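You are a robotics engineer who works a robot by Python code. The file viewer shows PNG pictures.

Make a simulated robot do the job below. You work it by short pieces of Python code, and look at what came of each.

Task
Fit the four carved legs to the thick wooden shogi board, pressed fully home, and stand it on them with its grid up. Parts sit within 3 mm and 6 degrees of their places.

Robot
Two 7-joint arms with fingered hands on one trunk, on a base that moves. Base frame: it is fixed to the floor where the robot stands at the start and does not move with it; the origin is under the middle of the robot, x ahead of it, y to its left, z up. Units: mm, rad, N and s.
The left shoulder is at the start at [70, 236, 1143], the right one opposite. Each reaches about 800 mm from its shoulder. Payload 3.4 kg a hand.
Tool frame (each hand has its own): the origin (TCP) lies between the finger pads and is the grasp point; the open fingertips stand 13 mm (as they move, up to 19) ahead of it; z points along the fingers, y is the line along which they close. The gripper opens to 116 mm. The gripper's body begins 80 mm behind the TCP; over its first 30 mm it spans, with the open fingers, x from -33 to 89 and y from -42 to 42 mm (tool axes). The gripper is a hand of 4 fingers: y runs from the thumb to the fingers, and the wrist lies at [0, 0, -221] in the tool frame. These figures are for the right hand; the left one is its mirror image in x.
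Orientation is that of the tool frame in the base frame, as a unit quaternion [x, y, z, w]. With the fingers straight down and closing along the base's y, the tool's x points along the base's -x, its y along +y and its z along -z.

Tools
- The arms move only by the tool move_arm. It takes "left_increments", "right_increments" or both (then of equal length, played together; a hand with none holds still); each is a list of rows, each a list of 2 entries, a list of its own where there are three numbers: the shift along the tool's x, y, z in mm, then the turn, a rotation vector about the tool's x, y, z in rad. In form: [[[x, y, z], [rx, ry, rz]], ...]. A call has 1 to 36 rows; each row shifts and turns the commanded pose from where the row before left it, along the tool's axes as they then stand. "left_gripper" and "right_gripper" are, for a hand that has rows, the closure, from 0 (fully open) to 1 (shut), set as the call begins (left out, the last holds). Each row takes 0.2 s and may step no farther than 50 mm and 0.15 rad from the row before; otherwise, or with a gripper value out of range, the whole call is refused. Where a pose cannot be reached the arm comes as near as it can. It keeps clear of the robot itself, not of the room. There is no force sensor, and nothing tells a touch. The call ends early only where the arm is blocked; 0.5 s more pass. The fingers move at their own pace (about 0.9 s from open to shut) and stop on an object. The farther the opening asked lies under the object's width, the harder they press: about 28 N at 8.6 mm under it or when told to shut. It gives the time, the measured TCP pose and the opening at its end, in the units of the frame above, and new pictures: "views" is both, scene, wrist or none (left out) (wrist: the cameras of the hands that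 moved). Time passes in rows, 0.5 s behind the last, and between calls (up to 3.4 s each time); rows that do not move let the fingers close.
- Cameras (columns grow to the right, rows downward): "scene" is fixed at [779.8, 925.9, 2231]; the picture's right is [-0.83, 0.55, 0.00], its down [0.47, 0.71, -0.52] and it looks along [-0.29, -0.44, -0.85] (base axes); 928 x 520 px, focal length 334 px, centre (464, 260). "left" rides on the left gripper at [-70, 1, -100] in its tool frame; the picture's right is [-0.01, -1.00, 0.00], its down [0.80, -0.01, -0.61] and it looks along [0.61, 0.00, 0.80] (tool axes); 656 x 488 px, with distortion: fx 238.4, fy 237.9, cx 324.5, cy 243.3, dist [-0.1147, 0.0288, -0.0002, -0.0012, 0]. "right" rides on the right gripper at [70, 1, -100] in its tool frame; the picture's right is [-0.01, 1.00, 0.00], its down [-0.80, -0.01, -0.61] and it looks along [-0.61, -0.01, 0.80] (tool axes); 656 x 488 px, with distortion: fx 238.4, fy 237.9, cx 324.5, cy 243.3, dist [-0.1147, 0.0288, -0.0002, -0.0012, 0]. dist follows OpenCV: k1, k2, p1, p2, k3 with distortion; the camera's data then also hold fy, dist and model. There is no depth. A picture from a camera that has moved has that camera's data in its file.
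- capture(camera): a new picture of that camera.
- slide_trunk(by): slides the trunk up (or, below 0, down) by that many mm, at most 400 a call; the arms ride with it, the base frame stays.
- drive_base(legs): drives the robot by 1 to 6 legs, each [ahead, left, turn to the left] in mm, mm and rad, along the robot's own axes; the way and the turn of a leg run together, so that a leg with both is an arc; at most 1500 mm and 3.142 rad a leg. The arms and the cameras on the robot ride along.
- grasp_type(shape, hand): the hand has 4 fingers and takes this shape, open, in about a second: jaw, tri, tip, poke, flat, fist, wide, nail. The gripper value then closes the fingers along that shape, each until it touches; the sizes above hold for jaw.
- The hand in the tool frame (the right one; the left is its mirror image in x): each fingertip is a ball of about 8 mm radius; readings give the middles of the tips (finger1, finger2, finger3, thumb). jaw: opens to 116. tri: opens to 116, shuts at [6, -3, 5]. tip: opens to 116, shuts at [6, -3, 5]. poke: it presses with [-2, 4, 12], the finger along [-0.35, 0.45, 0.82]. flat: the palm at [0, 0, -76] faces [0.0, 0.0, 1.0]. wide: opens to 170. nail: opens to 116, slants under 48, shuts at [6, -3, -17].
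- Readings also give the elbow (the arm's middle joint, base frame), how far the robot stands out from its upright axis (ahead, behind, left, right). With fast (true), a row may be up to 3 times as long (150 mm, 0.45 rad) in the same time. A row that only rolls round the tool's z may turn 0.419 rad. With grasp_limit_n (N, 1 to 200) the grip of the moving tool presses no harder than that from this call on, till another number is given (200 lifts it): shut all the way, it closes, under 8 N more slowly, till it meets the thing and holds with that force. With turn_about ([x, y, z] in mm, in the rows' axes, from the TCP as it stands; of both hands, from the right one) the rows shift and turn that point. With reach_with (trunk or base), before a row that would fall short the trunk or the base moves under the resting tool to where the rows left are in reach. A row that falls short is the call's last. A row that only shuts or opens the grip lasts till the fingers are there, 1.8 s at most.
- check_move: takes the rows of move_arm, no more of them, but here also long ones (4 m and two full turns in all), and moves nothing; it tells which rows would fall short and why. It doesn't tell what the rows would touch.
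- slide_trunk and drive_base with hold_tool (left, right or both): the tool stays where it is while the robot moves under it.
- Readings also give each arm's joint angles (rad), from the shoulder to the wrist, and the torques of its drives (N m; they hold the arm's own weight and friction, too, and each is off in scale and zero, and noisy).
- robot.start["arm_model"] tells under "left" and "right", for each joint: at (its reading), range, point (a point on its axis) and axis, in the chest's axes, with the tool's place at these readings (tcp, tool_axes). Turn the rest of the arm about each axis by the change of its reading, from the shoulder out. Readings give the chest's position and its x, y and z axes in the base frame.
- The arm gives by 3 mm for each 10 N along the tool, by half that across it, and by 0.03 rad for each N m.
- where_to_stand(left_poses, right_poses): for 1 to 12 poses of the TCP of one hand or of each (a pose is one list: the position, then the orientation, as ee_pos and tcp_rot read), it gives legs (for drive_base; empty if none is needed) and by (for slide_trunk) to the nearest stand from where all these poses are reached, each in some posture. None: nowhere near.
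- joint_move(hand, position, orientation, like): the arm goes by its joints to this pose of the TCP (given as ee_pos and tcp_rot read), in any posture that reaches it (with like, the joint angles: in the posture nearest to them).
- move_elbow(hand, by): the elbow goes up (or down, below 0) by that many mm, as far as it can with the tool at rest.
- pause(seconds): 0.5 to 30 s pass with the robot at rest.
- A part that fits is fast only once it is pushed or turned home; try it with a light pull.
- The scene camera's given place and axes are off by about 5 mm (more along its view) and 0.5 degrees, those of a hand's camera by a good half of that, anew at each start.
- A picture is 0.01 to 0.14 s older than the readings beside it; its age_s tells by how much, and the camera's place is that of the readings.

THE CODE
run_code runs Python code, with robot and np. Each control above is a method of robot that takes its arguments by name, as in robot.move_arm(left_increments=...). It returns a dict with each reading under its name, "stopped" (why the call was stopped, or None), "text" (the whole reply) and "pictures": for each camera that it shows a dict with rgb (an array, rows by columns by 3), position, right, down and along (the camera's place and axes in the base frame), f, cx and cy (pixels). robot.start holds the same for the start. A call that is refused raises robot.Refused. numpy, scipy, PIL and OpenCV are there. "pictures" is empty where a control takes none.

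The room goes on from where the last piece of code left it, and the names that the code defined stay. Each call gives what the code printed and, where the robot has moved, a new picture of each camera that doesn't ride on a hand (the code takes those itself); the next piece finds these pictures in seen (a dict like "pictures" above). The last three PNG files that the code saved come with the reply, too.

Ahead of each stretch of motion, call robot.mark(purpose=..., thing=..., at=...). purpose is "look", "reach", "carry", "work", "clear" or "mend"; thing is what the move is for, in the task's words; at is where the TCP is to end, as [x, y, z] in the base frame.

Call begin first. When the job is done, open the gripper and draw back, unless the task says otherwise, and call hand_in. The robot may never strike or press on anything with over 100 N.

Request:
begin()

```text
The code runs in /workdir/runs/start0.
t: 0.0
left_ee_pos: [415.9, 396.3, 1019.7]
left_tcp_rot: [0.0, 1.0, -0.001, -0.001]
left_width: 116.0
left_shape: jaw
left_fingertips: [[-18.8, 66.3, 5.1], [19.3, 65.9, 4.7], [19.5, -65.4, 5.7], [-18.8, -65.9, 4.4]]
left_joint angles: [0.986, 1.307, -0.585, 1.859, 1.543, -2.009, 2.044]
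left_joint torques: [7.53, 4.9, 5.23, 0.81, 0.01, -0.08, 0.01]
left_elbow: [156.5, 495.9, 1114.3]
right_ee_pos: [473.6, 22.9, 1052.4]
right_tcp_rot: [0.001, 1.0, -0.001, 0.0]
right_width: 116.0
right_shape: jaw
right_fingertips: [[18.9, 65.8, 5.4], [-18.3, 65.8, 5.2], [-18.7, -66.7, 4.9], [19.3, -65.8, 4.7]]
right_joint angles: [1.548, 0.056, -1.101, 1.3, 1.41, -2.012, -0.37]
right_joint torques: [13.45, -0.36, 6.09, 1.31, -0.03, -0.08, -0.13]
right_elbow: [344.9, -226.7, 1147.7]
trunk travel left (down, up): [-650.0, 290.0]
robot x, y, heading: [2.8, 0.5, -0.001]
stands out: [520.0, 263.0, 567.0, 300.0]
chest position: [2.3, 0.9, 1143.6]
chest axes: [[1.0, 0.0, -0.0027], [0.0, 1.0, -0.0016], [0.0027, 0.0016, 1.0]]
at 0 s; pictures: scene
```

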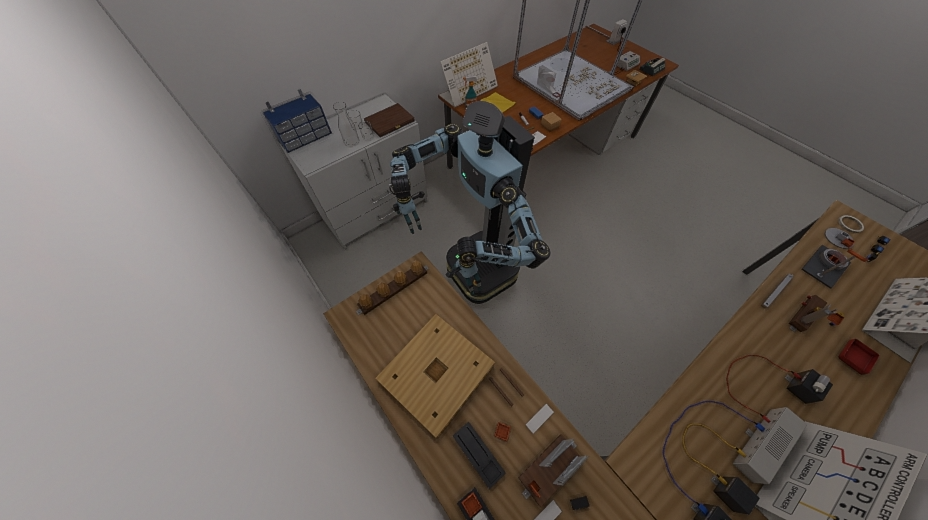

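```python
import numpy as np, cv2
from PIL import Image
print(robot.start.keys())
p=robot.start['pictures']['scene']
print({k:v for k,v in p.items() if k!='rgb'})
im=Image.fromarray(p['rgb'])
im.crop((310,230,570,460)).resize((1300,1150),Image.LANCZOS).save('a.png')
L=robot.capture(camera='left'); R=robot.capture(camera='right')
print(L['text'])
for n,r in (('left',L),('right',R)):
    q=r['pictures'][n]; print({k:v for k,v in q.items() if k!='rgb'})
    Image.fromarray(q['rgb']).resize((1312,976),Image.LANCZOS).save(n+'.png')
print(robot.start['arm_model'])
```

```text
dict_keys(['stopped', 'text', 't', 'left_ee_pos', 'left_tcp_rot', 'left_width', 'left_shape', 'left_fingertips', 'left_joint angles', 'left_joint torques', 'left_elbow', 'right_ee_pos', 'right_tcp_rot', 'right_width', 'right_shape', 'right_fingertips', 'right_joint angles', 'right_joint torques', 'right_elbow', 'trunk travel left (down, up)', 'robot x, y, heading', 'stands out', 'chest position', 'chest axes', 'pictures', 'arm_model'])
{'position': array([ 779.8,  925.9, 2231. ]), 'right': array([-0.835 ,  0.5503,  0.    ]), 'down': array([ 0.4694,  0.7122, -0.5219]), 'along': array([-0.2872, -0.4358, -0.853 ]), 'f': 334.3, 'cx': 464.0, 'cy': 260.0, 'age_s': 0.024}
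taken
{'position': array([ 486.8,  399.5, 1118.2]), 'right': array([ 8.8e-03, -1.0e+00, -5.0e-04]), 'down': array([-0.7946, -0.0074,  0.607 ]), 'along': array([-0.607 , -0.0049, -0.7947]), 'f': 238.4, 'cx': 324.5, 'cy': 243.3, 'fy': 237.9, 'dist': array([-0.1147,  0.0288, -0.0002, -0.0012,  0.    ]), 'model': 'radial', 'age_s': 0.027}
{'position': array([ 404. ,   24.6, 1152.4]), 'right': array([ 0.0087,  1.    , -0.0028]), 'down': array([ 0.7953, -0.0052,  0.6062]), 'along': array([ 0.6062, -0.0076, -0.7953]), 'f': 238.4, 'cx': 324.5, 'cy': 243.3, 'fy': 237.9, 'dist': array([-0.1147,  0.0288, -0.0002, -0.0012,  0.    ]), 'model': 'radial', 'age_s': 0.03}
{'left': {'at': [0.98629, 1.30725, -0.58538, 1.85878, 1.54287, -2.00887, 2.04326], 'range': [[-1.15192, 2.96706], [-0.40143, 2.56563], [-2.56563, 2.56563], [0.03491, 2.51327], [-2.86234, 2.86234], [-2.00713, 2.00713], [-3.00197, 3.00197]], 'point': [[66.9, 167.4, 0.5], [66.9, 234.3, 0.7], [84.7, 313.5, -11.0], [152.3, 494.2, -26.5], [243.8, 479.5, 14.3], [409.9, 394.3, 102.4], [410.1, 394.4, 47.4]], 'axis': [[0.0, -1.0, -0.0016], [0.5495, -0.0013, 0.8355], [-0.2176, -0.9657, 0.1416], [0.3688, -0.2157, -0.9042], [-0.8047, 0.4129, -0.4267], [-0.4549, -0.8905, -0.0039], [-0.0041, -0.0023, 1.0]], 'slides': [False, False, False, False, False, False, False], 'tcp': [410.8, 394.8, -119.0], 'tool_axes': [[-1.0, -0.0002, -0.0041], [-0.0002, 1.0, 0.0023], [0.0041, 0.0023, -1.0]]}, 'right': {'at': [1.54741, 0.05637, -1.10148, 1.30062, 1.40953, -2.01254, -0.36931], 'range': [[-1.15192, 2.96706], [-0.40143, 2.56563], [-2.56563, 2.56563], [0.03491, 2.51327], [-2.86234, 2.86234], [-2.00713, 2.00713], [-3.00197, 3.00197]], 'point': [[66.9, -171.0, 0.0], [66.9, -237.9, -0.1], [148.8, -242.5, -1.8], [341.6, -227.8, 7.2], [400.2, -154.3,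 45.0], [467.0, 19.5, 133.8], [467.3, 19.6, 78.8]], 'axis': [[0.0, -1.0, -0.0016], [-0.0207, 0.0016, -0.9998], [0.9982, -0.0562, -0.0207], [-0.007, -0.4529, 0.8915], [0.3238, 0.8425, 0.4306], [0.9327, -0.3606, 0.0042], [0.0051, 0.0017, -1.0]], 'slides': [False, False, False, False, False, False, False], 'tcp': [468.1, 19.9, -87.6], 'tool_axes': [[-1.0, -0.0004, -0.0051], [-0.0004, 1.0, 0.0017], [0.0051, 0.0017, -1.0]]}}
at 0 s; pictures: a.png, left.png, right.png
```

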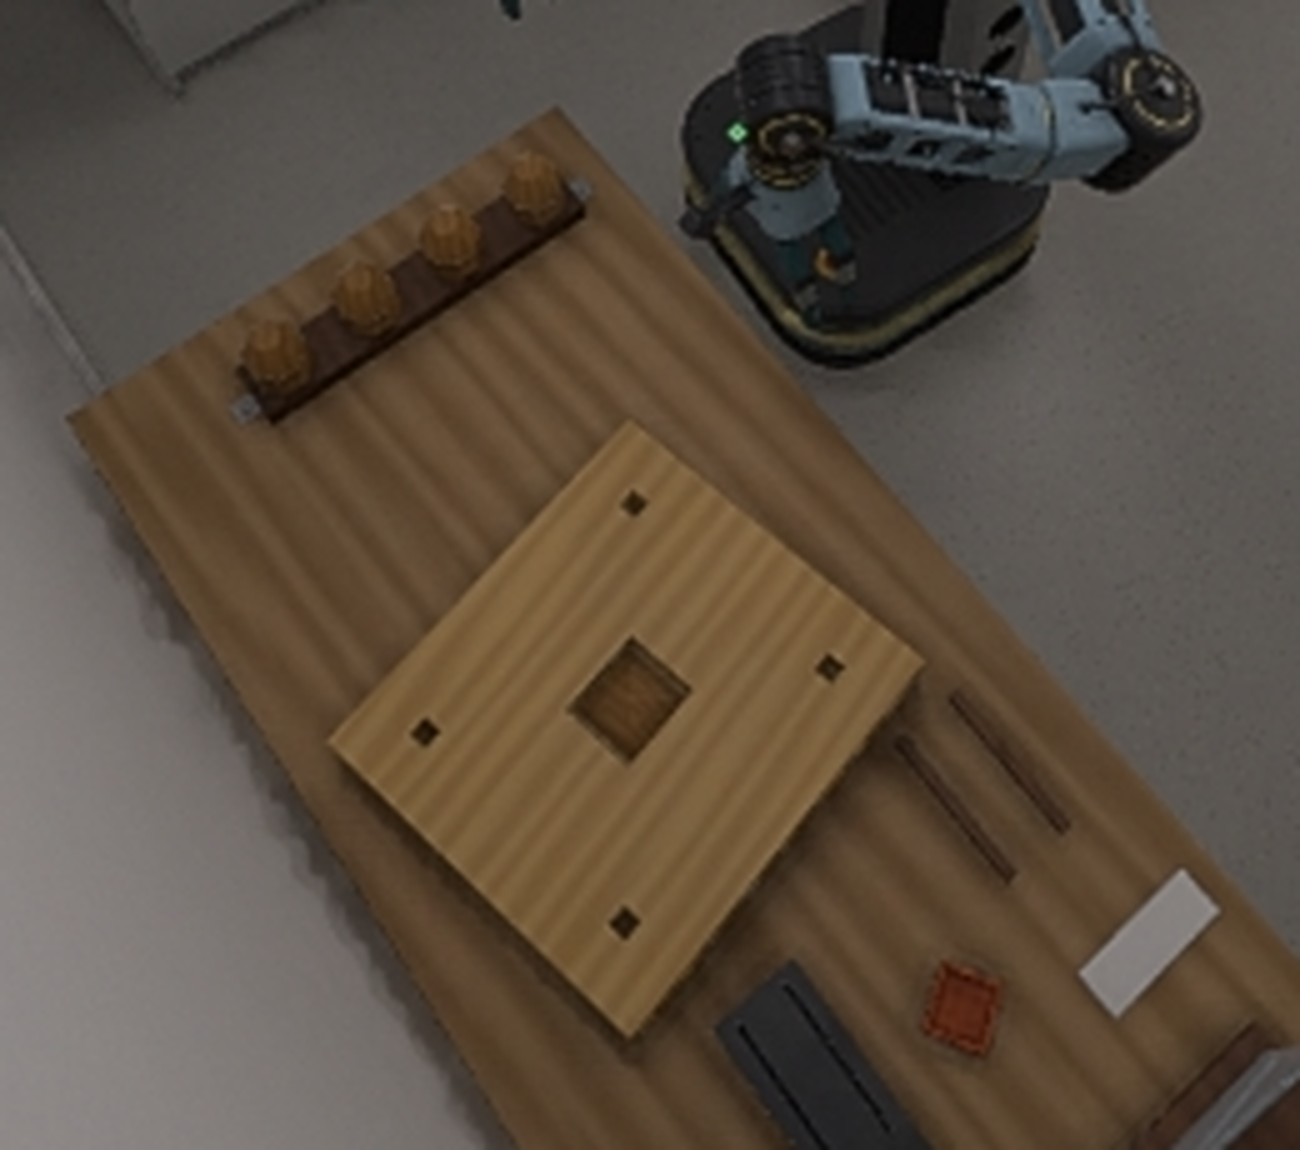

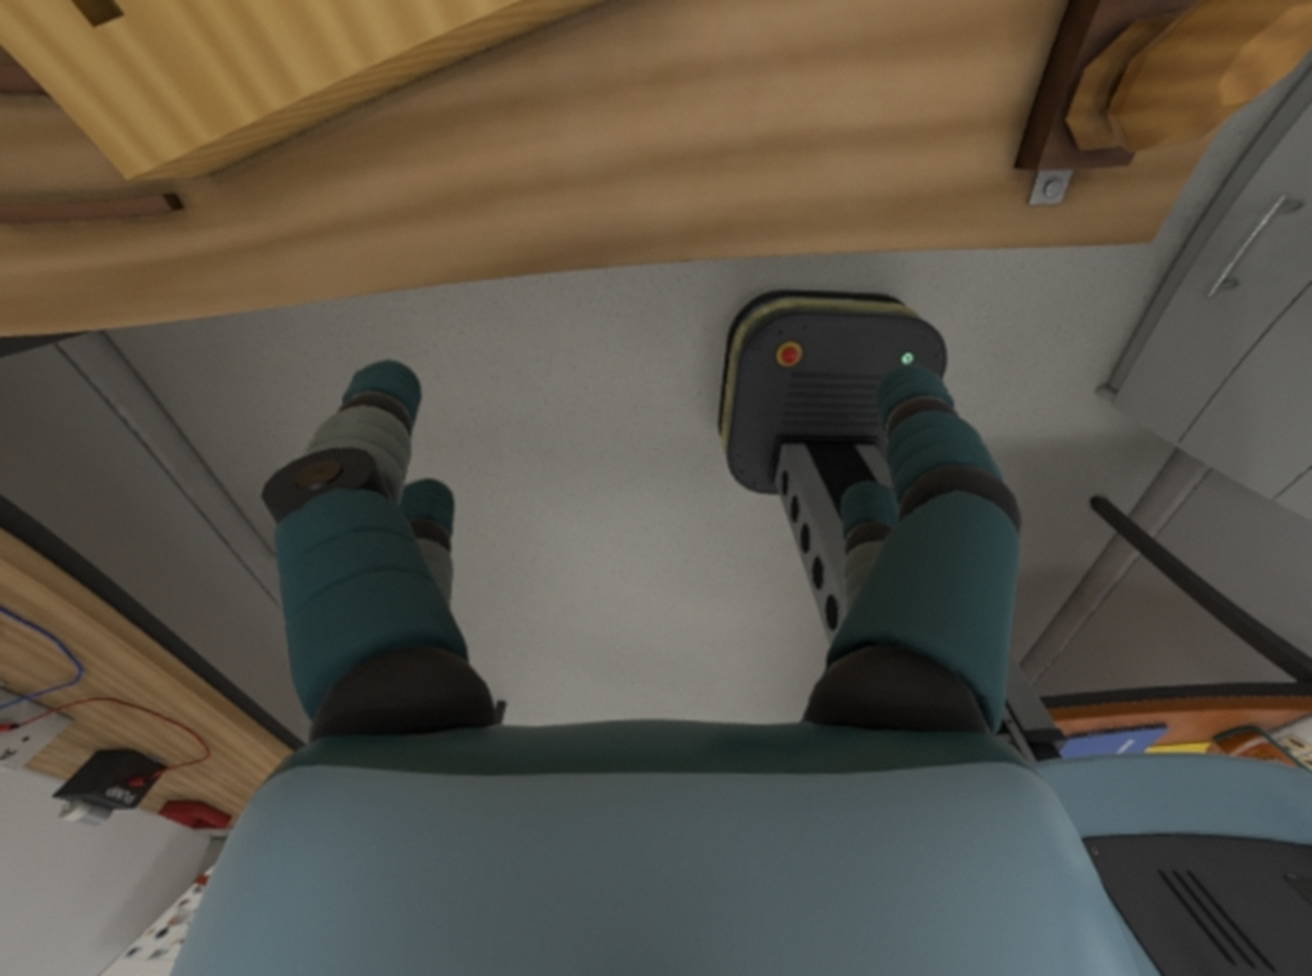

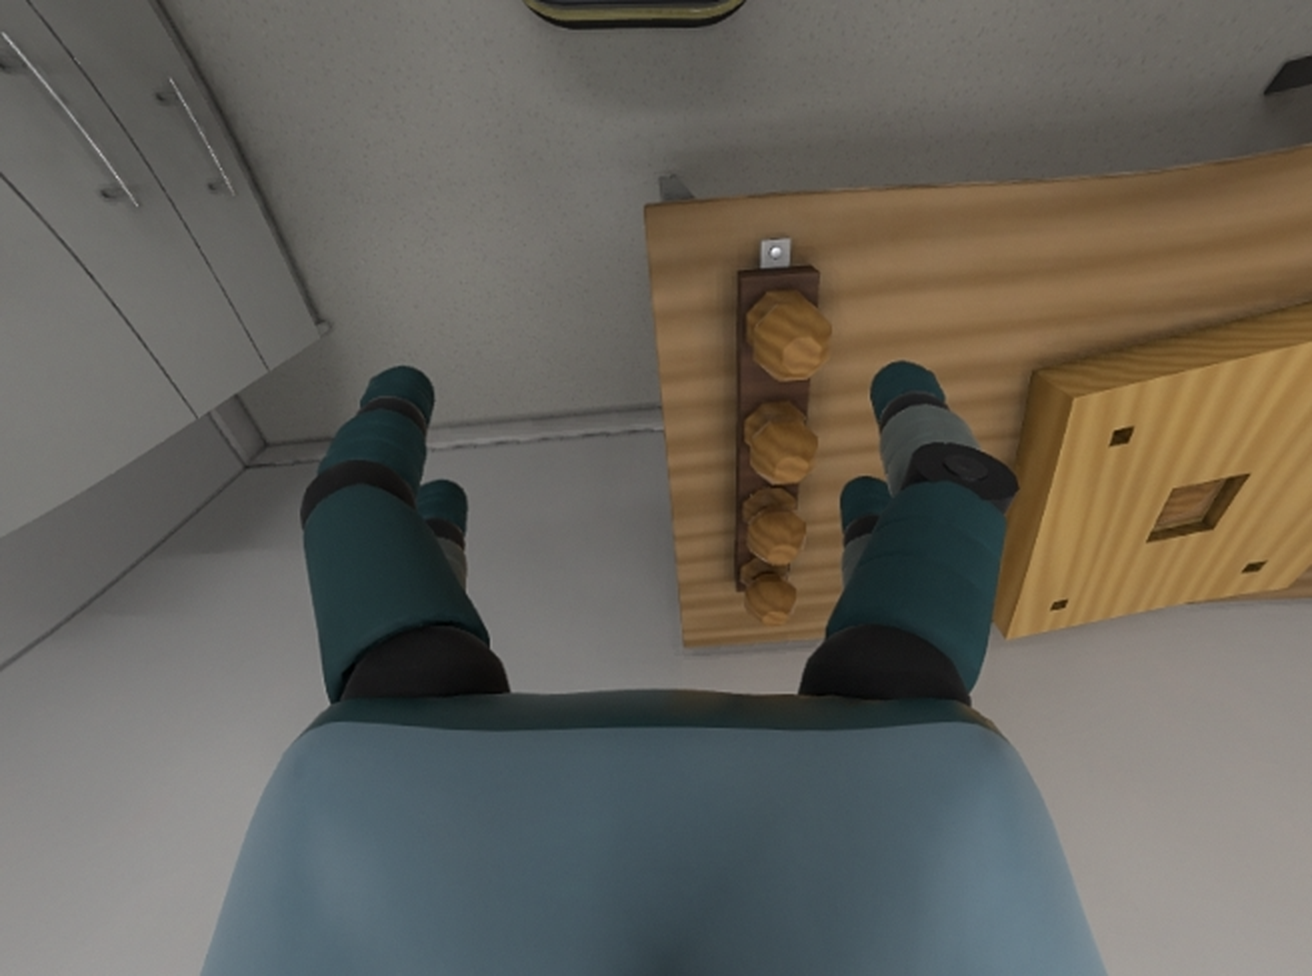

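```python
from scipy.spatial.transform import Rotation as Rot
from scipy.optimize import least_squares
np.set_printoptions(precision=3,suppress=True,linewidth=160)
def KD(p):
    K=np.array([[p['f'],0,p['cx']],[0,p.get('fy',p['f']),p['cy']],[0,0,1.]])
    return K,np.array(p.get('dist',np.zeros(5)),float)
def Rc(p):
    M=np.array([p['right'],p['down'],p['along']],float)
    U,S,Vt=np.linalg.svd(M); return U@Vt
def undist(p,uv):
    K,D=KD(p); uv=np.array(uv,float).reshape(-1,2)
    xd=(uv-[K[0,2],K[1,2]])/[K[0,0],K[1,1]]
    x=xd.copy()
    for i in range(40):
        r2=(x**2).sum(1); rad=1+D[0]*r2+D[1]*r2**2+D[4]*r2**3
        dx=np.stack([2*D[2]*x[:,0]*x[:,1]+D[3]*(r2+2*x[:,0]**2),D[2]*(r2+2*x[:,1]**2)+2*D[3]*x[:,0]*x[:,1]],1)
        x=(xd-dx)/rad[:,None]
    return x
def ray(p,uv):
    x=undist(p,uv); d=np.c_[x,np.ones(len(x))]@Rc(p)
    d/=np.linalg.norm(d,axis=1)[:,None]
    return d if np.ndim(uv)>1 else d[0]
def proj(p,P):
    K,D=KD(p); P=np.array(P,float); one=P.ndim==1
    c=(P.reshape(-1,3)-p['position'])@Rc(p).T
    x=c[:,:2]/c[:,2:]
    r2=(x**2).sum(1); rad=1+D[0]*r2+D[1]*r2**2+D[4]*r2**3
    dx=np.stack([2*D[2]*x[:,0]*x[:,1]+D[3]*(r2+2*x[:,0]**2),D[2]*(r2+2*x[:,1]**2)+2*D[3]*x[:,0]*x[:,1]],1)
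    uv=(x*rad[:,None]+dx)*[K[0,0],K[1,1]]+[K[0,2],K[1,2]]
    return uv[0] if one else uv
def onz(p,uv,z):
    d=ray(p,uv); o=np.array(p['position'],float)
    return o+d*((z-o[2])/d[...,2])[...,None]
def tri(*obs):
    A=np.zeros((3,3)); b=np.zeros(3)
    for p,uv in obs:
        d=ray(p,uv); M=np.eye(3)-np.outer(d,d); A+=M; b+=M@p['position']
    X=np.linalg.solve(A,b)
    return X,[np.round(proj(p,X)-uv,1) for p,uv in obs]
def zoom(p,box,s,name,pts=None,grid=10,gain=1.0):
    x0,y0,x1,y1=box
    a=np.clip(p['rgb'][y0:y1,x0:x1].astype(float)*gain,0,255).astype(np.uint8)
    a=cv2.resize(a,None,fx=s,fy=s,interpolation=cv2.INTER_CUBIC)
    a=np.ascontiguousarray(a)
    if grid:
        for x in range((x0//grid+1)*grid,x1,grid):
            X=int((x-x0+.5)*s); cv2.line(a,(X,0),(X,8),(255,255,255),1); cv2.putText(a,str(x),(X-12,20),0,0.38,(255,255,255),1)
        for y in range((y0//grid+1)*grid,y1,grid):
            Y=int((y-y0+.5)*s); cv2.line(a,(0,Y),(8,Y),(255,255,255),1); cv2.putText(a,str(y),(10,Y+4),0,0.38,(255,255,255),1)
    if pts is not None:
        for u,v in np.reshape(pts,(-1,2)):
            cv2.drawMarker(a,(int(round((u-x0+.5)*s-.5)),int(round((v-y0+.5)*s-.5))),(0,255,255),cv2.MARKER_CROSS,7,1)
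    Image.fromarray(a).save(name)
S0=robot.start['pictures']['scene']; L0=L['pictures']['left']; R0=R['pictures']['right']
zoom(R0,(350,105,440,325),6,'a.png',gain=1.4)
zoom(R0,(480,130,656,330),6,'b.png',gain=1.3)
zoom(S0,(345,245,445,325),12,'c.png',gain=1.7)
```

```text
at 0 s; pictures: a.png, b.png, c.png
```

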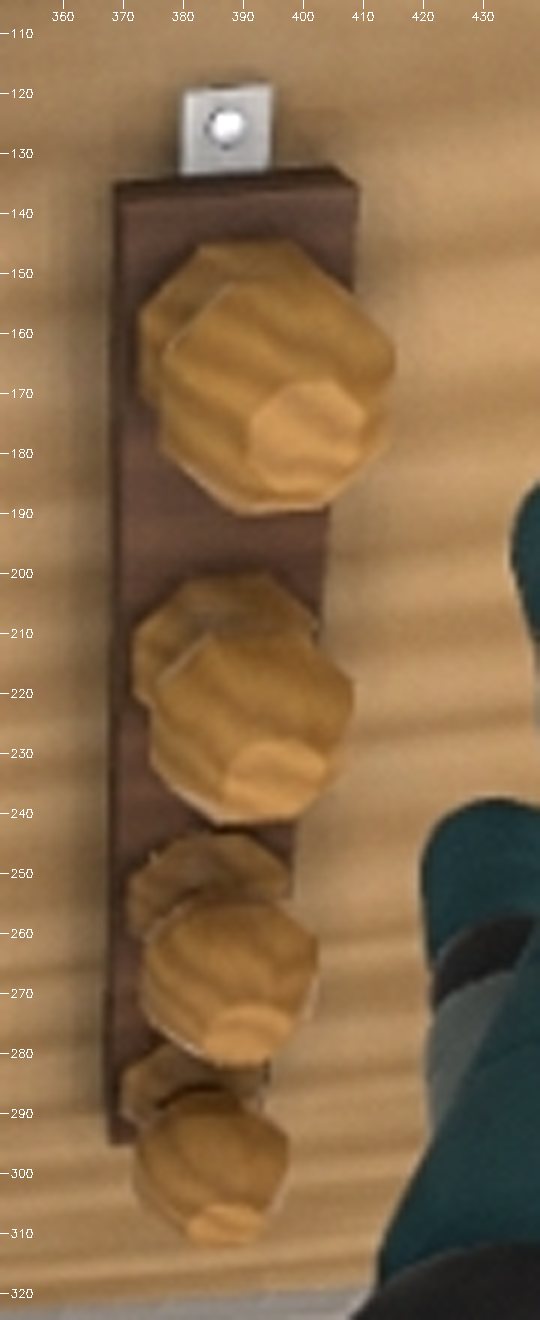

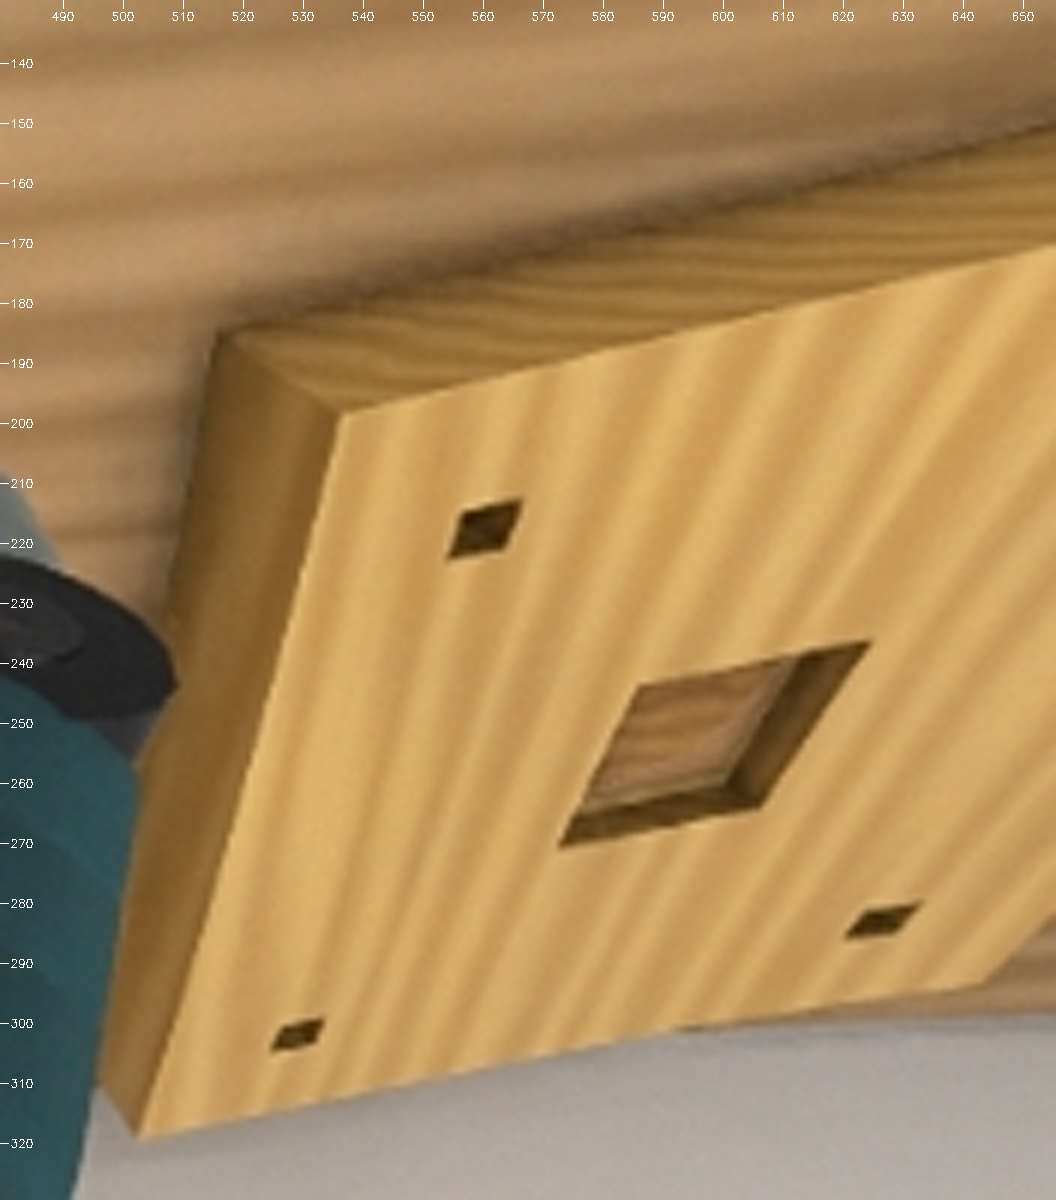

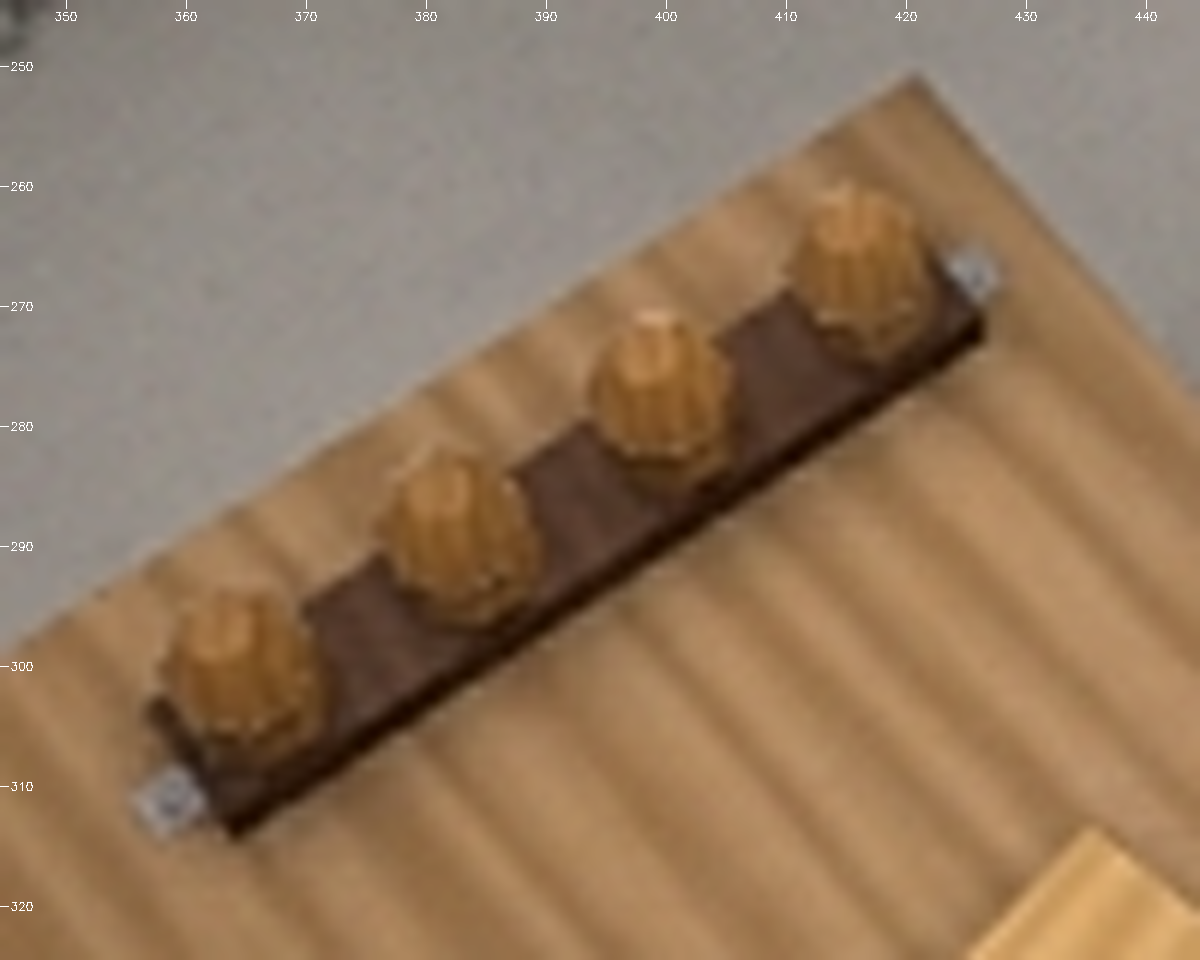

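```python
zoom(S0,(368,305,528,445),8,'a.png',gain=1.5)
zoom(L0,(490,0,656,130),7,'b.png',gain=1.4)
zoom(L0,(0,0,320,180),4,'c.png',gain=1.3,grid=20)
```

```text
at 0 s; pictures: a.png, b.png, c.png
```

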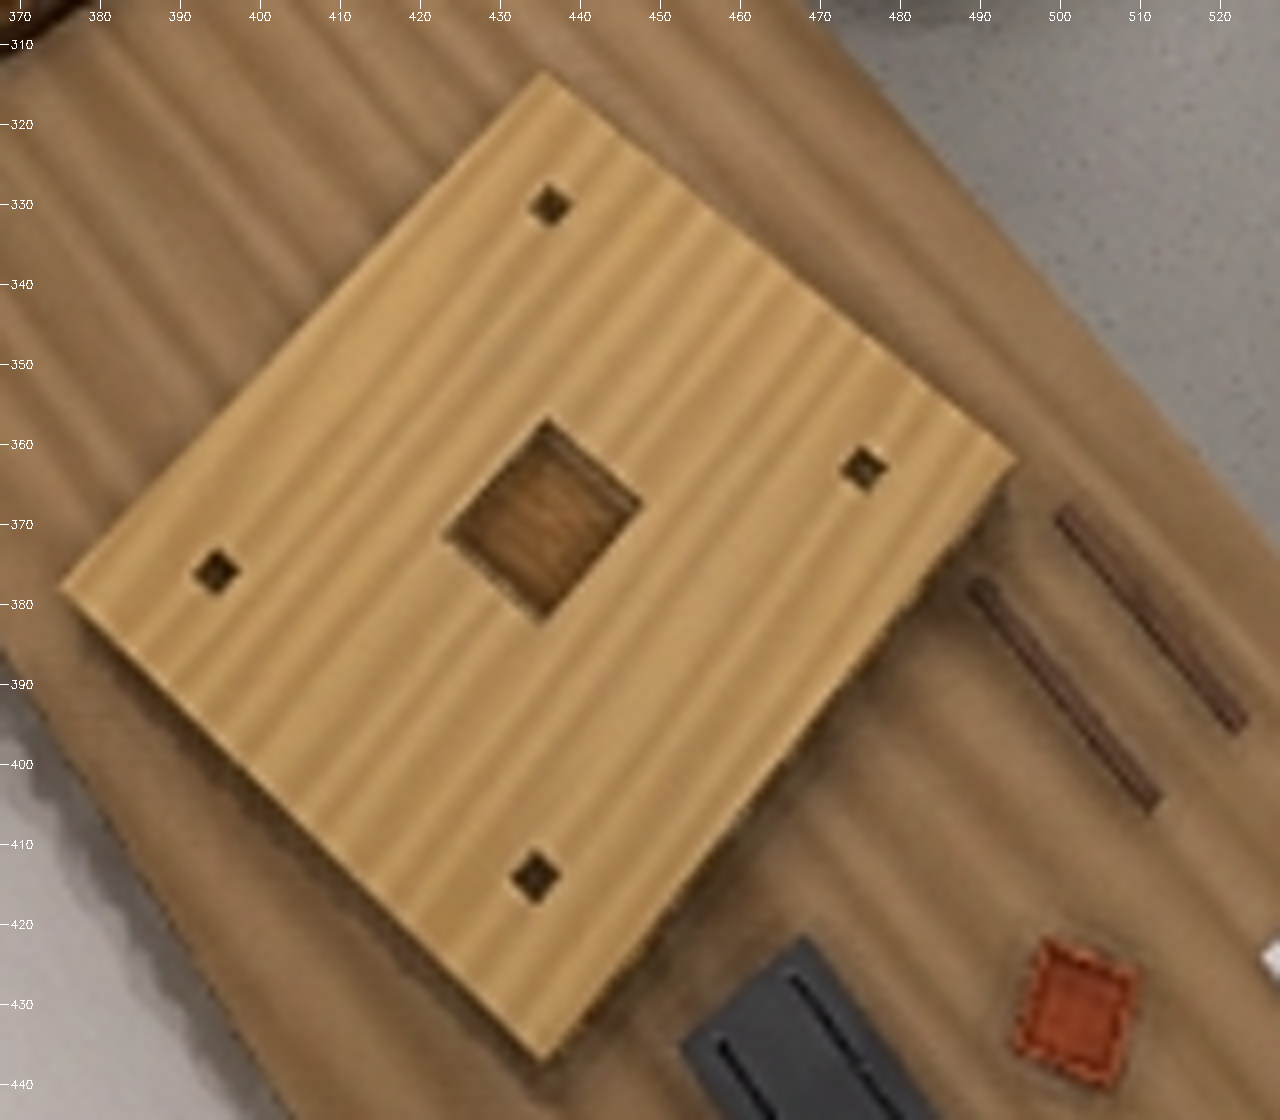

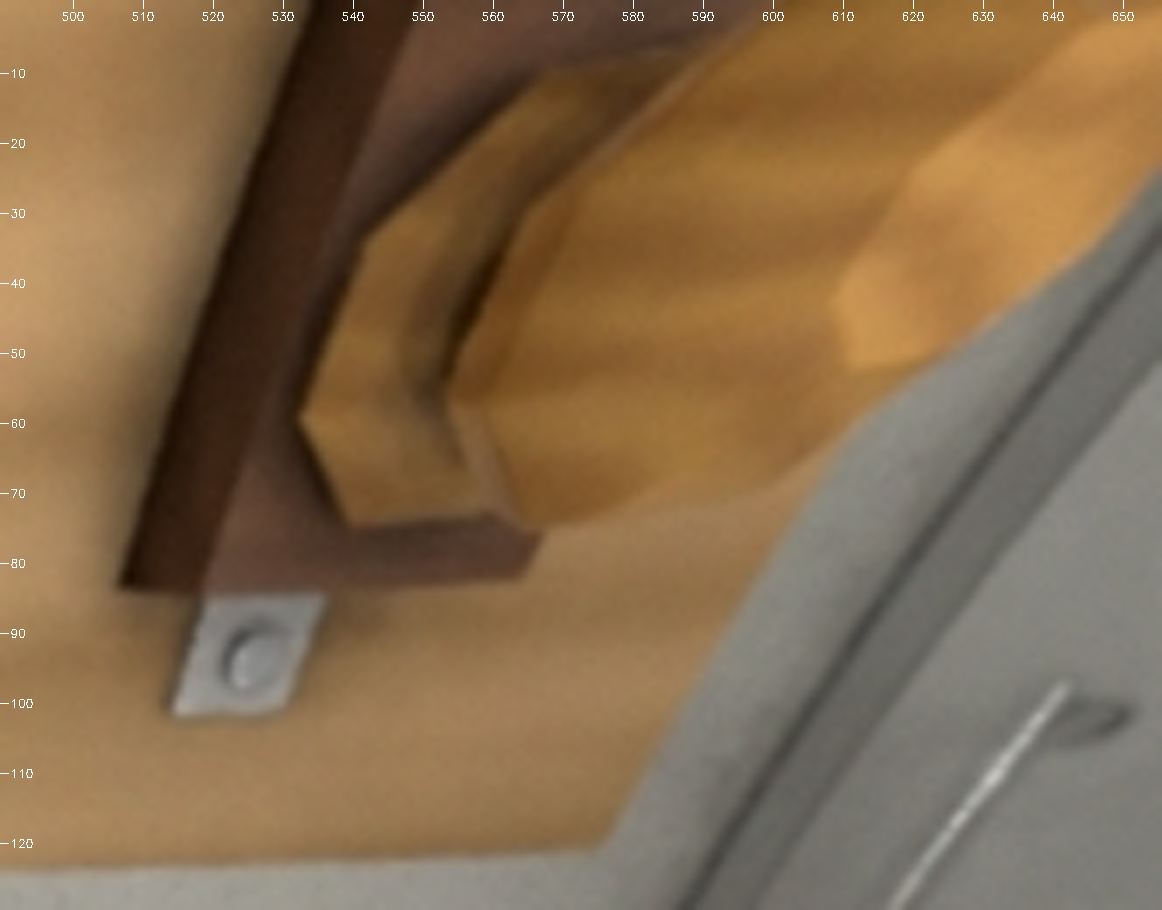

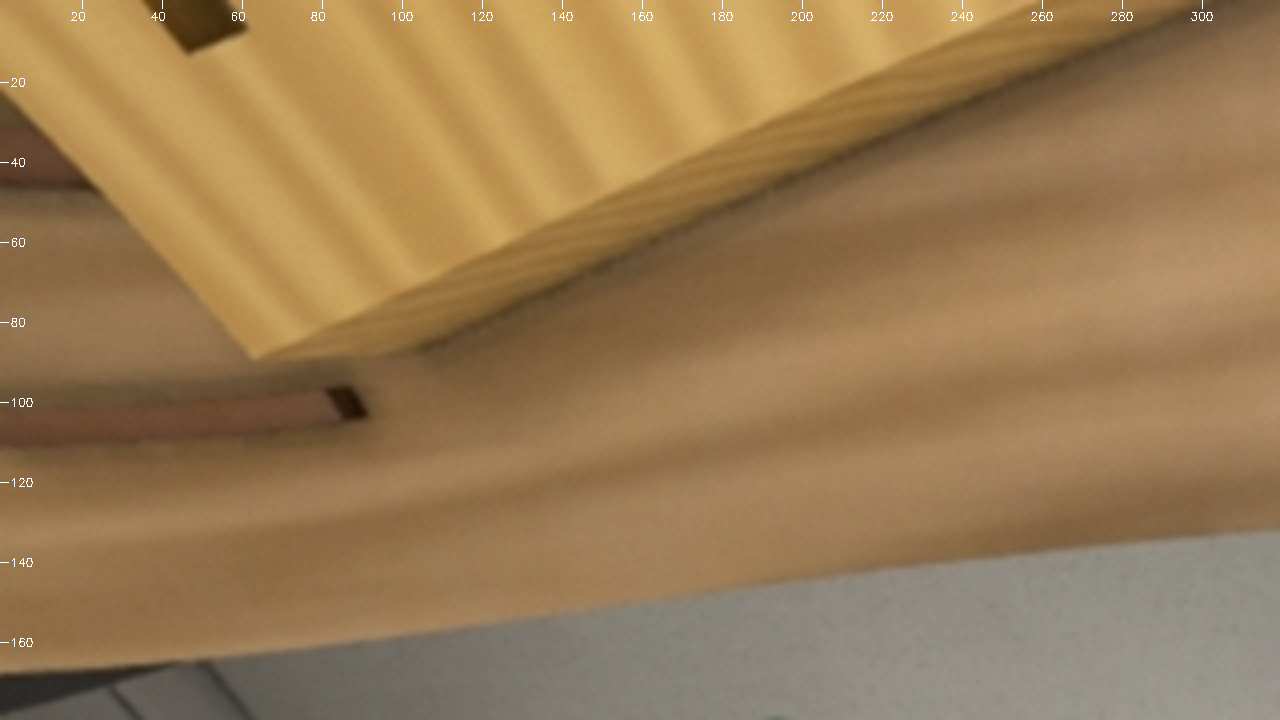

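```python
def z2(x,y,box,s): return (box[0]+(x+.5)/s-.5, box[1]+(y+.5)/s-.5)
sb=lambda x,y:z2(x,y,(368,305),8); sr=lambda x,y:z2(x,y,(345,245),12)
rb=lambda x,y:z2(x,y,(480,130),6); rr=lambda x,y:z2(x,y,(350,105),6)
lb=lambda x,y:z2(x,y,(0,0),4); lr=lambda x,y:z2(x,y,(490,0),7)
T={}
T['cornerNR']=tri((S0,sb(543,69)),(R0,rb(341,413)))
T['cornerFR']=tri((S0,sb(59,587)),(R0,rb(138,1140)))
T['cornerFL']=tri((S0,sb(541,1063)),(R0,rb(985,982)))
T['cornerNL']=tri((S0,sb(1018,459)),(L0,lb(253,359)))
T['holeNR']=tri((S0,sb(551,206)),(R0,rb(485,529)))
T['holeFR']=tri((S0,sb(217,572)),(R0,rb(298,1035)))
T['holeFL']=tri((S0,sb(535,877)),(R0,rb(882,920)))
T['tabcorner']=tri((S0,sr(917,70)),(R0,(322.3,102)),(L0,lr(603,851)))
T['tabcornerRL']=tri((R0,(322.3,102)),(L0,lr(603,851)))
T['screw']=tri((S0,sr(972,272)),(R0,rr(227,126)),(L0,lr(256,657)))
T['screwRL']=tri((R0,rr(227,126)),(L0,lr(256,657)))
T['leg1top']=tri((S0,sr(848,215)),(R0,rr(308,435)))
T['leg2top']=tri((S0,sr(648,345)),(R0,rr(275,777)))
T['leg3top']=tri((S0,sr(438,485)),(R0,rr(248,1035)))
T['leg4top']=tri((S0,sr(222,628)),(R0,rr(226,1225)))
T['racktopNL']=tri((R0,rr(359,187)),(L0,lr(202,592)))
T['rackbotNL']=tri((R0,rr(336,166)),(L0,lr(120,588)))
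T['racktopNR']=tri((R0,rr(116,187)),(L0,lr(523,577)))
for k,v in T.items(): print(k,v)
```

```text
cornerNR (array([566.148, 370.447, 822.486]), [array([ 0.3, -0. ]), array([-0.6,  0.7])])
cornerFR (array([914.171, 477.56 , 817.974]), [array([1. , 0.2]), array([-1.2,  1.1])])
cornerFL (array([820.202, 795.28 , 816.64 ]), [array([ 0.6, -0.1]), array([-1.2,  0.6])])
cornerNL (array([475.104, 692.425, 825.2  ]), [array([-0.5,  0.3]), array([0.8, 2.4])])
holeNR (array([603.551, 440.995, 820.743]), [array([ 0.3, -0. ]), array([-0.5,  0.5])])
holeFR (array([844.116, 514.503, 818.493]), [array([0.8, 0.1]), array([-1. ,  0.9])])
holeFL (array([782.477, 724.949, 816.793]), [array([ 0.4, -0. ]), array([-0.8,  0.4])])
tabcorner (array([442.898,  15.925, 761.779]), [array([1. , 2.1]), array([-2.9,  0.5]), array([7.3, 1.6])])
tabcornerRL (array([443.366,  19.94 , 753.375]), [array([-0. ,  0.2]), array([-0.2,  0.2])])
screw (array([474.412, 116.685, 766.308]), [array([0.8, 1.6]), array([-1.2,  0.3]), array([6.5, 1.5])])
screwRL (array([475.343, 120.485, 758.186]), [array([ 0., -0.]), array([ 0., -0.])])
leg1top (array([519.376, 116.634, 869.569]), [array([0.8, 0.1]), array([-1.9,  2.7])])
leg2top (array([611.748, 124.666, 864.769]), [array([1.2, 0.3]), array([-2.5,  2.8])])
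leg3top (array([707.142, 133.868, 860.985]), [array([1.2, 0.5]), array([-2.4,  2.4])])
leg4top (array([801.54 , 142.845, 858.13 ]), [array([1.3, 0.6]), array([-2.2,  2.2])])
racktopNL (array([485.576, 151.279, 777.829]), [array([ 0. , -0.1]), array([ 0. , -0.1])])
rackbotNL (array([485.22 , 151.78 , 755.152]), [array([ 0. , -0.1]), array([ 0.1, -0.1])])
racktopNR (array([488.823,  89.762, 775.1  ]), [array([-0.2,  1. ]), array([-1.1,  1.3])])
at 0 s; pictures: none, as the robot has not moved
```

```python
AM=robot.start['arm_model']
def fk(hand,q,full=False):
    m=AM[hand]; R_=np.eye(3); t=np.zeros(3); pts=[];axs=[]
    for i in range(7):
        a=np.array(m['axis'][i],float); a/=np.linalg.norm(a); p=np.array(m['point'][i],float)
        pts.append(R_@p+t); axs.append(R_@a)
        Ri=Rot.from_rotvec(a*(q[i]-m['at'][i])).as_matrix()
        t=R_@(p-Ri@p)+t; R_=R_@Ri
    P=R_@np.array(m['tcp'])+t; Rt=R_@np.array(m['tool_axes']).T
    return (P,Rt,np.array(pts),np.array(axs)) if full else (P,Rt)
def ortho(p,z,xr,yr,s=1.0,gain=1.4):
    xs=np.arange(xr[1],xr[0],-s); ys=np.arange(yr[1],yr[0],-s)
    X,Y=np.meshgrid(xs,ys,indexing='ij')
    uv=proj(p,np.c_[X.ravel(),Y.ravel(),np.full(X.size,z)]).reshape(*X.shape,2).astype(np.float32)
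    a=cv2.remap(p['rgb'],uv[...,0],uv[...,1],cv2.INTER_CUBIC)
    a=np.clip(a*gain,0,255).astype(np.uint8)
    return a
def gridit(a,xr,yr,s,g):
    a=np.ascontiguousarray(a)
    for x in np.arange(np.ceil(xr[0]/g)*g,xr[1],g):
        r=int((xr[1]-x)/s); cv2.line(a,(0,r),(10,r),(255,255,0),1); cv2.putText(a,'%d'%x,(12,r+4),0,0.4,(255,255,0),1)
        for y in np.arange(np.ceil(yr[0]/g)*g,yr[1],g):
            c=int((yr[1]-y)/s); cv2.circle(a,(c,r),1,(255,255,0),-1)
    for y in np.arange(np.ceil(yr[0]/g)*g,yr[1],g):
        c=int((yr[1]-y)/s); cv2.line(a,(c,0),(c,10),(255,255,0),1); cv2.putText(a,'%d'%y,(c-12,22),0,0.4,(255,255,0),1)
    return a
xr=(150,1100); yr=(-100,1500)
Image.fromarray(gridit(ortho(S0,755,xr,yr,1.2),xr,yr,1.2,100)).save('a.png')
print('dark foot',onz(R0,(634,46),0),'table leg foot',onz(R0,(335,88),0))
print('base front',onz(R0,(320,14),100),onz(R0,(320,14),50))
print('table edge L',[onz(L0,u,753) for u in [(0,167),(160,147),(320,132),(500,123.5)]])
print('table edge R',[onz(R0,u,753) for u in [(323,102),(450,95),(650,73)]], 'far corner',onz(R0,(341.5,323),753))
print('bottom corner', onz(R0,rb(218,333),753), 'top corner',onz(R0,rb(341,413),813))
zoom(S0,(370,90,570,320),5,'b.png',gain=1.8,grid=20)
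```

```text
dark foot [ 311.671 1244.771    0.   ] table leg foot [462.614  65.386   0.   ]
base front [229.757   9.004 100.   ] [221.478   8.263  50.   ]
table edge L [array([365.39 , 946.753, 753.   ]), array([393.898, 653.889, 753.   ]), array([410.776, 405.443, 753.   ]), array([434.13 , 138.637, 753.   ])]
table edge R [array([443.074,  21.05 , 753.   ]), array([429.417, 211.85 , 753.   ]), array([401.433, 495.467, 753.   ])] far corner [998.093  67.363 753.   ]
bottom corner [571.935 385.087 753.   ] top corner [569.544 380.913 813.   ]
at 0 s; pictures: a.png, b.png
```

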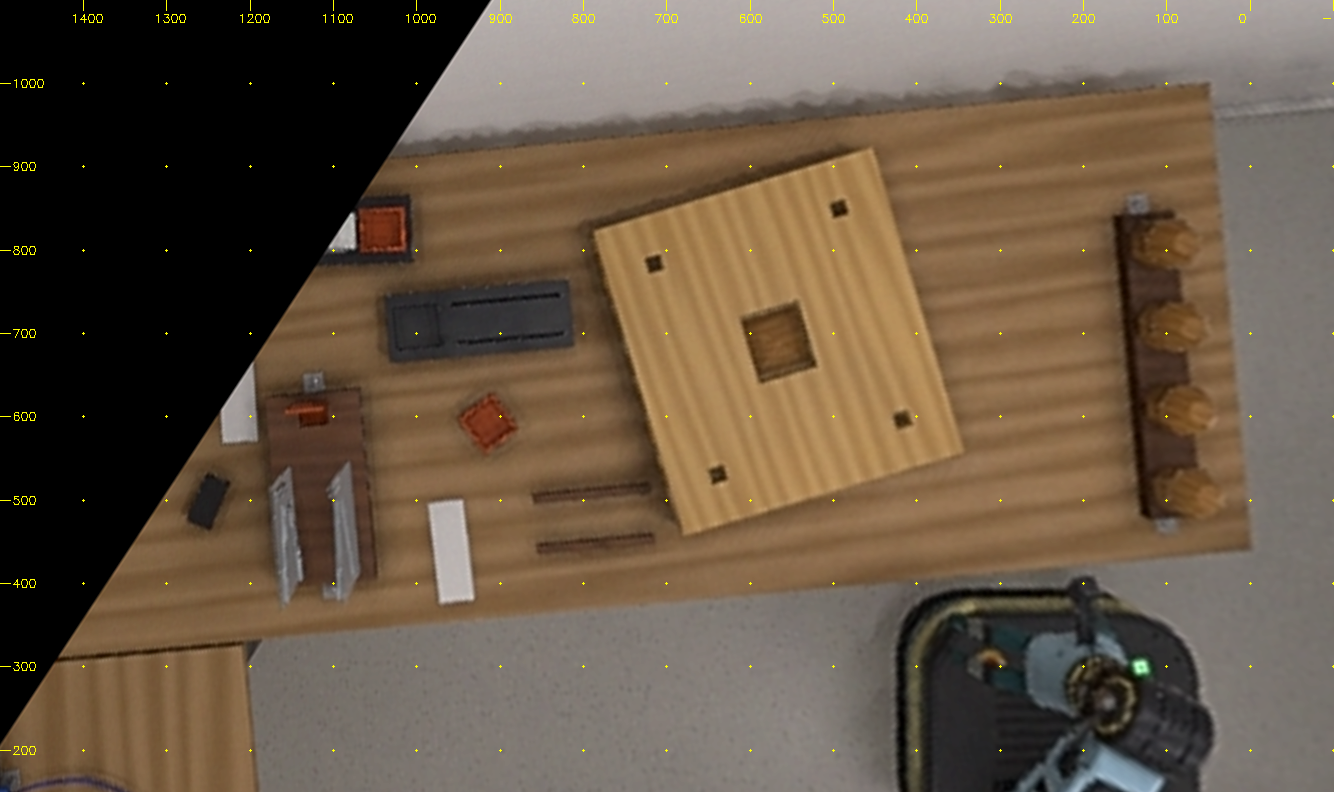

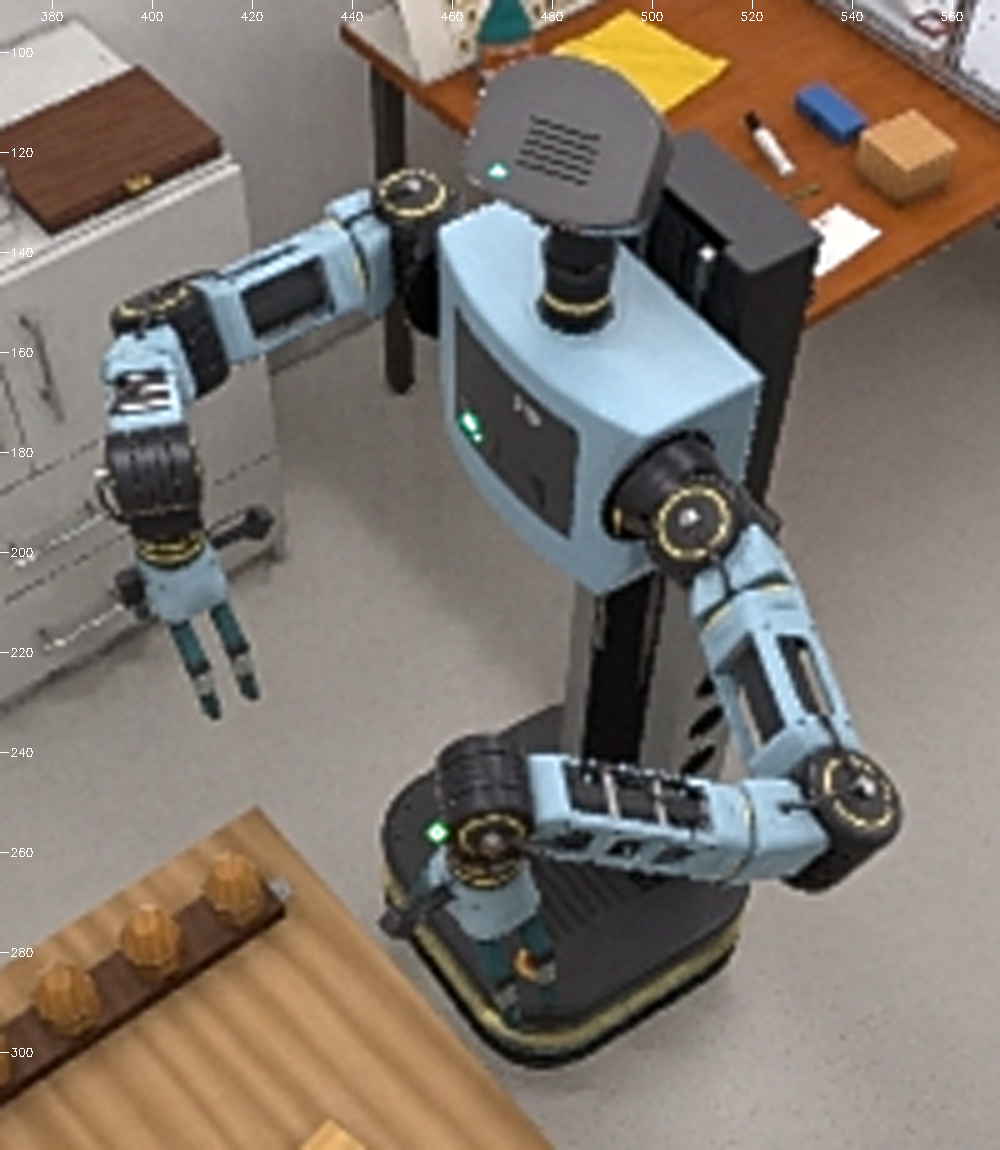

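```python
def Rz(a): return Rot.from_rotvec([0,0,a]).as_matrix()
def Rx(a): return Rot.from_rotvec([a,0,0]).as_matrix()
def Ry(a): return Rot.from_rotvec([0,a,0]).as_matrix()
DOWN=np.diag([-1.,1,-1])
def ik(hand,P,Rt,q0,w=0.02,qref=None):
    rg=np.array(AM[hand]['range']); qref=np.array(q0 if qref is None else qref)
    def f(q):
        p,r=fk(hand,q)
        return np.r_[(p-P),200*Rot.from_matrix(r@Rt.T).as_rotvec(),w*(q-qref)*10]
    s=least_squares(f,np.clip(q0,rg[:,0]+1e-3,rg[:,1]-1e-3),bounds=(rg[:,0],rg[:,1]))
    return s.x,np.linalg.norm(s.fun[:6])
def tochest(stand,P,Rt):
    x,y,h,z=stand; return Rz(-h)@(np.array(P)-[x,y,z]),Rz(-h)@Rt
legs0=np.array([[520,120],[613,128.5],[707,137],[801,146.]])
holes0=dict(NR=[606,449],FR=[848,523],FL=[786,733],NL=[544,659])
for h in ('left','right'):
    p,r,pts,ax=fk(h,AM[h]['at'],True); print(h,np.linalg.norm(pts[3]-pts[1]),np.linalg.norm(pts[5]-pts[3]))
for stand in [(300,520,0.09,1143),(300,500,0.30,1143),(330,500,0.30,1143),(320,470,0.30,1143),(320,540,0.2,1143)]:
    print(stand)
    q=np.array(AM['right']['at'])
    for n,xy,yaw,z in [('L%d'%i,l,0.093,835) for i,l in enumerate(legs0)]+[(k,v,0.297,875) for k,v in holes0.items()]:
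        P,Rt=tochest(stand,[*xy,z],Rz(yaw)@DOWN)
        qq,e=ik('right',P,Rt,q); print('  ',n,P.round(),qq.round(2),round(e,1))
```

```text
left 274.9200065473591 304.88191156577324
right 274.98252671760804 304.8114335125899
(300, 520, 0.09, 1143)
   L0 [ 183. -418. -308.] [ 1.21  2.29 -1.74  2.51  1.35 -1.12 -1.32] 2.3
   L1 [ 277. -418. -308.] [ 1.26  1.92 -1.64  2.3   1.4  -1.24 -1.17] 0.0
   L2 [ 371. -418. -308.] [ 1.19  1.58 -1.47  1.99  1.46 -1.32 -1.15] 0.0
   L3 [ 465. -418. -308.] [ 1.1   1.24 -1.25  1.59  1.42 -1.44 -1.24] 0.0
   NR [ 298.  -98. -268.] [ 1.09  0.72 -1.32  2.36  1.26 -1.77 -0.21] 0.0
   FR [ 546.  -46. -268.] [ 1.3   0.19 -1.29  1.13  1.24 -1.66 -0.89] 0.0
   FL [ 503.  168. -268.] [ 1.46 -0.4  -1.57  0.63  1.47 -1.43 -0.74] 21.9
   NL [ 256.  117. -268.] [ 1.17 -0.12 -1.48  1.8   1.21 -1.78  0.08] 0.0
(300, 500, 0.3, 1143)
   L0 [  98. -428. -308.] [-0.08  2.55 -1.39  2.51  2.86 -0.1  -2.5 ] 16.3
   L1 [ 189. -447. -308.] [ 1.28  2.29 -1.76  2.42  1.38 -1.16 -1.21] 0.0
   L2 [ 282. -467. -308.] [ 1.3   1.94 -1.66  2.15  1.46 -1.23 -1.14] 0.0
   L3 [ 374. -486. -308.] [ 1.21  1.62 -1.49  1.8   1.52 -1.3  -1.18] 0.0
   NR [ 277. -139. -268.] [ 1.05  0.92 -1.29  2.5   1.27 -1.73 -0.05] 0.0
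   FR [ 530. -140. -268.] [ 1.23  0.51 -1.23  1.42  1.25 -1.69 -0.73] 0.0
   FL [ 533.   79. -268.] [ 1.37 -0.27 -1.32  0.64  1.21 -1.59 -0.69] 0.0
   NL [ 280.   80. -268.] [ 1.14  0.02 -1.43  1.89  1.19 -1.82  0.22] 0.0
(330, 500, 0.3, 1143)
   L0 [  69. -419. -308.] [ 0.03  2.54 -1.57  2.51  2.86 -0.11 -2.65] 23.5
   L1 [ 161. -439. -308.] [ 1.24  2.41 -1.8   2.5   1.35 -1.12 -1.25] 0.0
   L2 [ 253. -458. -308.] [ 1.3   2.04 -1.69  2.25  1.43 -1.22 -1.14] 0.0
   L3 [ 345. -477. -308.] [ 1.25  1.72 -1.55  1.93  1.51 -1.28 -1.14] 0.0
   NR [ 249. -130. -268.] [ 2.58  0.16 -2.57  2.51  2.09 -0.49 -0.11] 12.4
   FR [ 502. -131. -268.] [ 1.2   0.55 -1.23  1.56  1.26 -1.71 -0.63] 0.0
   FL [ 504.   88. -268.] [ 1.33 -0.19 -1.33  0.87  1.21 -1.63 -0.54] 0.0
   NL [ 251.   89. -268.] [ 1.13 -0.03 -1.46  1.92  1.19 -1.83  0.31] 0.0
(320, 470, 0.3, 1143)
   L0 [  88. -393. -308.] [-0.05  2.51 -1.43  2.51  2.86 -0.14 -2.54] 38.8
   L1 [ 179. -413. -308.] [ 1.16  2.29 -1.72  2.51  1.37 -1.1  -1.11] 6.6
   L2 [ 271. -432. -308.] [ 1.28  1.95 -1.66  2.28  1.42 -1.23 -1.02] 0.0
   L3 [ 364. -452. -308.] [ 1.21  1.64 -1.5   1.93  1.49 -1.3  -1.06] 0.0
   NR [ 267. -105. -268.] [ 1.05  0.75 -1.32  2.47  1.24 -1.79  0.07] 0.0
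   FR [ 520. -105. -268.] [ 1.23  0.44 -1.24  1.43  1.24 -1.7  -0.65] 0.0
   FL [ 523.  114. -268.] [ 1.46 -0.4  -1.57  0.48  1.49 -1.5  -0.68] 2.4
   NL [ 270.  114. -268.] [ 1.15 -0.1  -1.45  1.78  1.19 -1.8   0.24] 0.0
(320, 540, 0.2, 1143)
   L0 [ 113. -451. -308.] [ 1.    2.57 -1.78  2.51  1.43 -0.88 -1.52] 0.0
   L1 [ 205. -462. -308.] [ 1.3   2.23 -1.75  2.35  1.41 -1.18 -1.33] 0.0
   L2 [ 299. -472. -308.] [ 1.29  1.88 -1.63  2.09  1.48 -1.24 -1.24] 0.0
   L3 [ 393. -482. -308.] [ 1.18  1.55 -1.44  1.74  1.52 -1.32 -1.27] 0.0
   NR [ 262. -146. -268.] [ 2.47  0.4  -2.57  2.51  1.85 -0.68 -0.15] 9.3
   FR [ 514. -122. -268.] [ 1.23  0.5  -1.24  1.48  1.26 -1.7  -0.75] 0.0
   FL [ 495.   97. -268.] [ 1.33 -0.2  -1.34  0.89  1.21 -1.63 -0.61] 0.0
   NL [ 243.   72. -268.] [ 1.13  0.03 -1.47  2.01  1.2  -1.83  0.24] 0.0
at 0 s; pictures: none, as the robot has not moved
```

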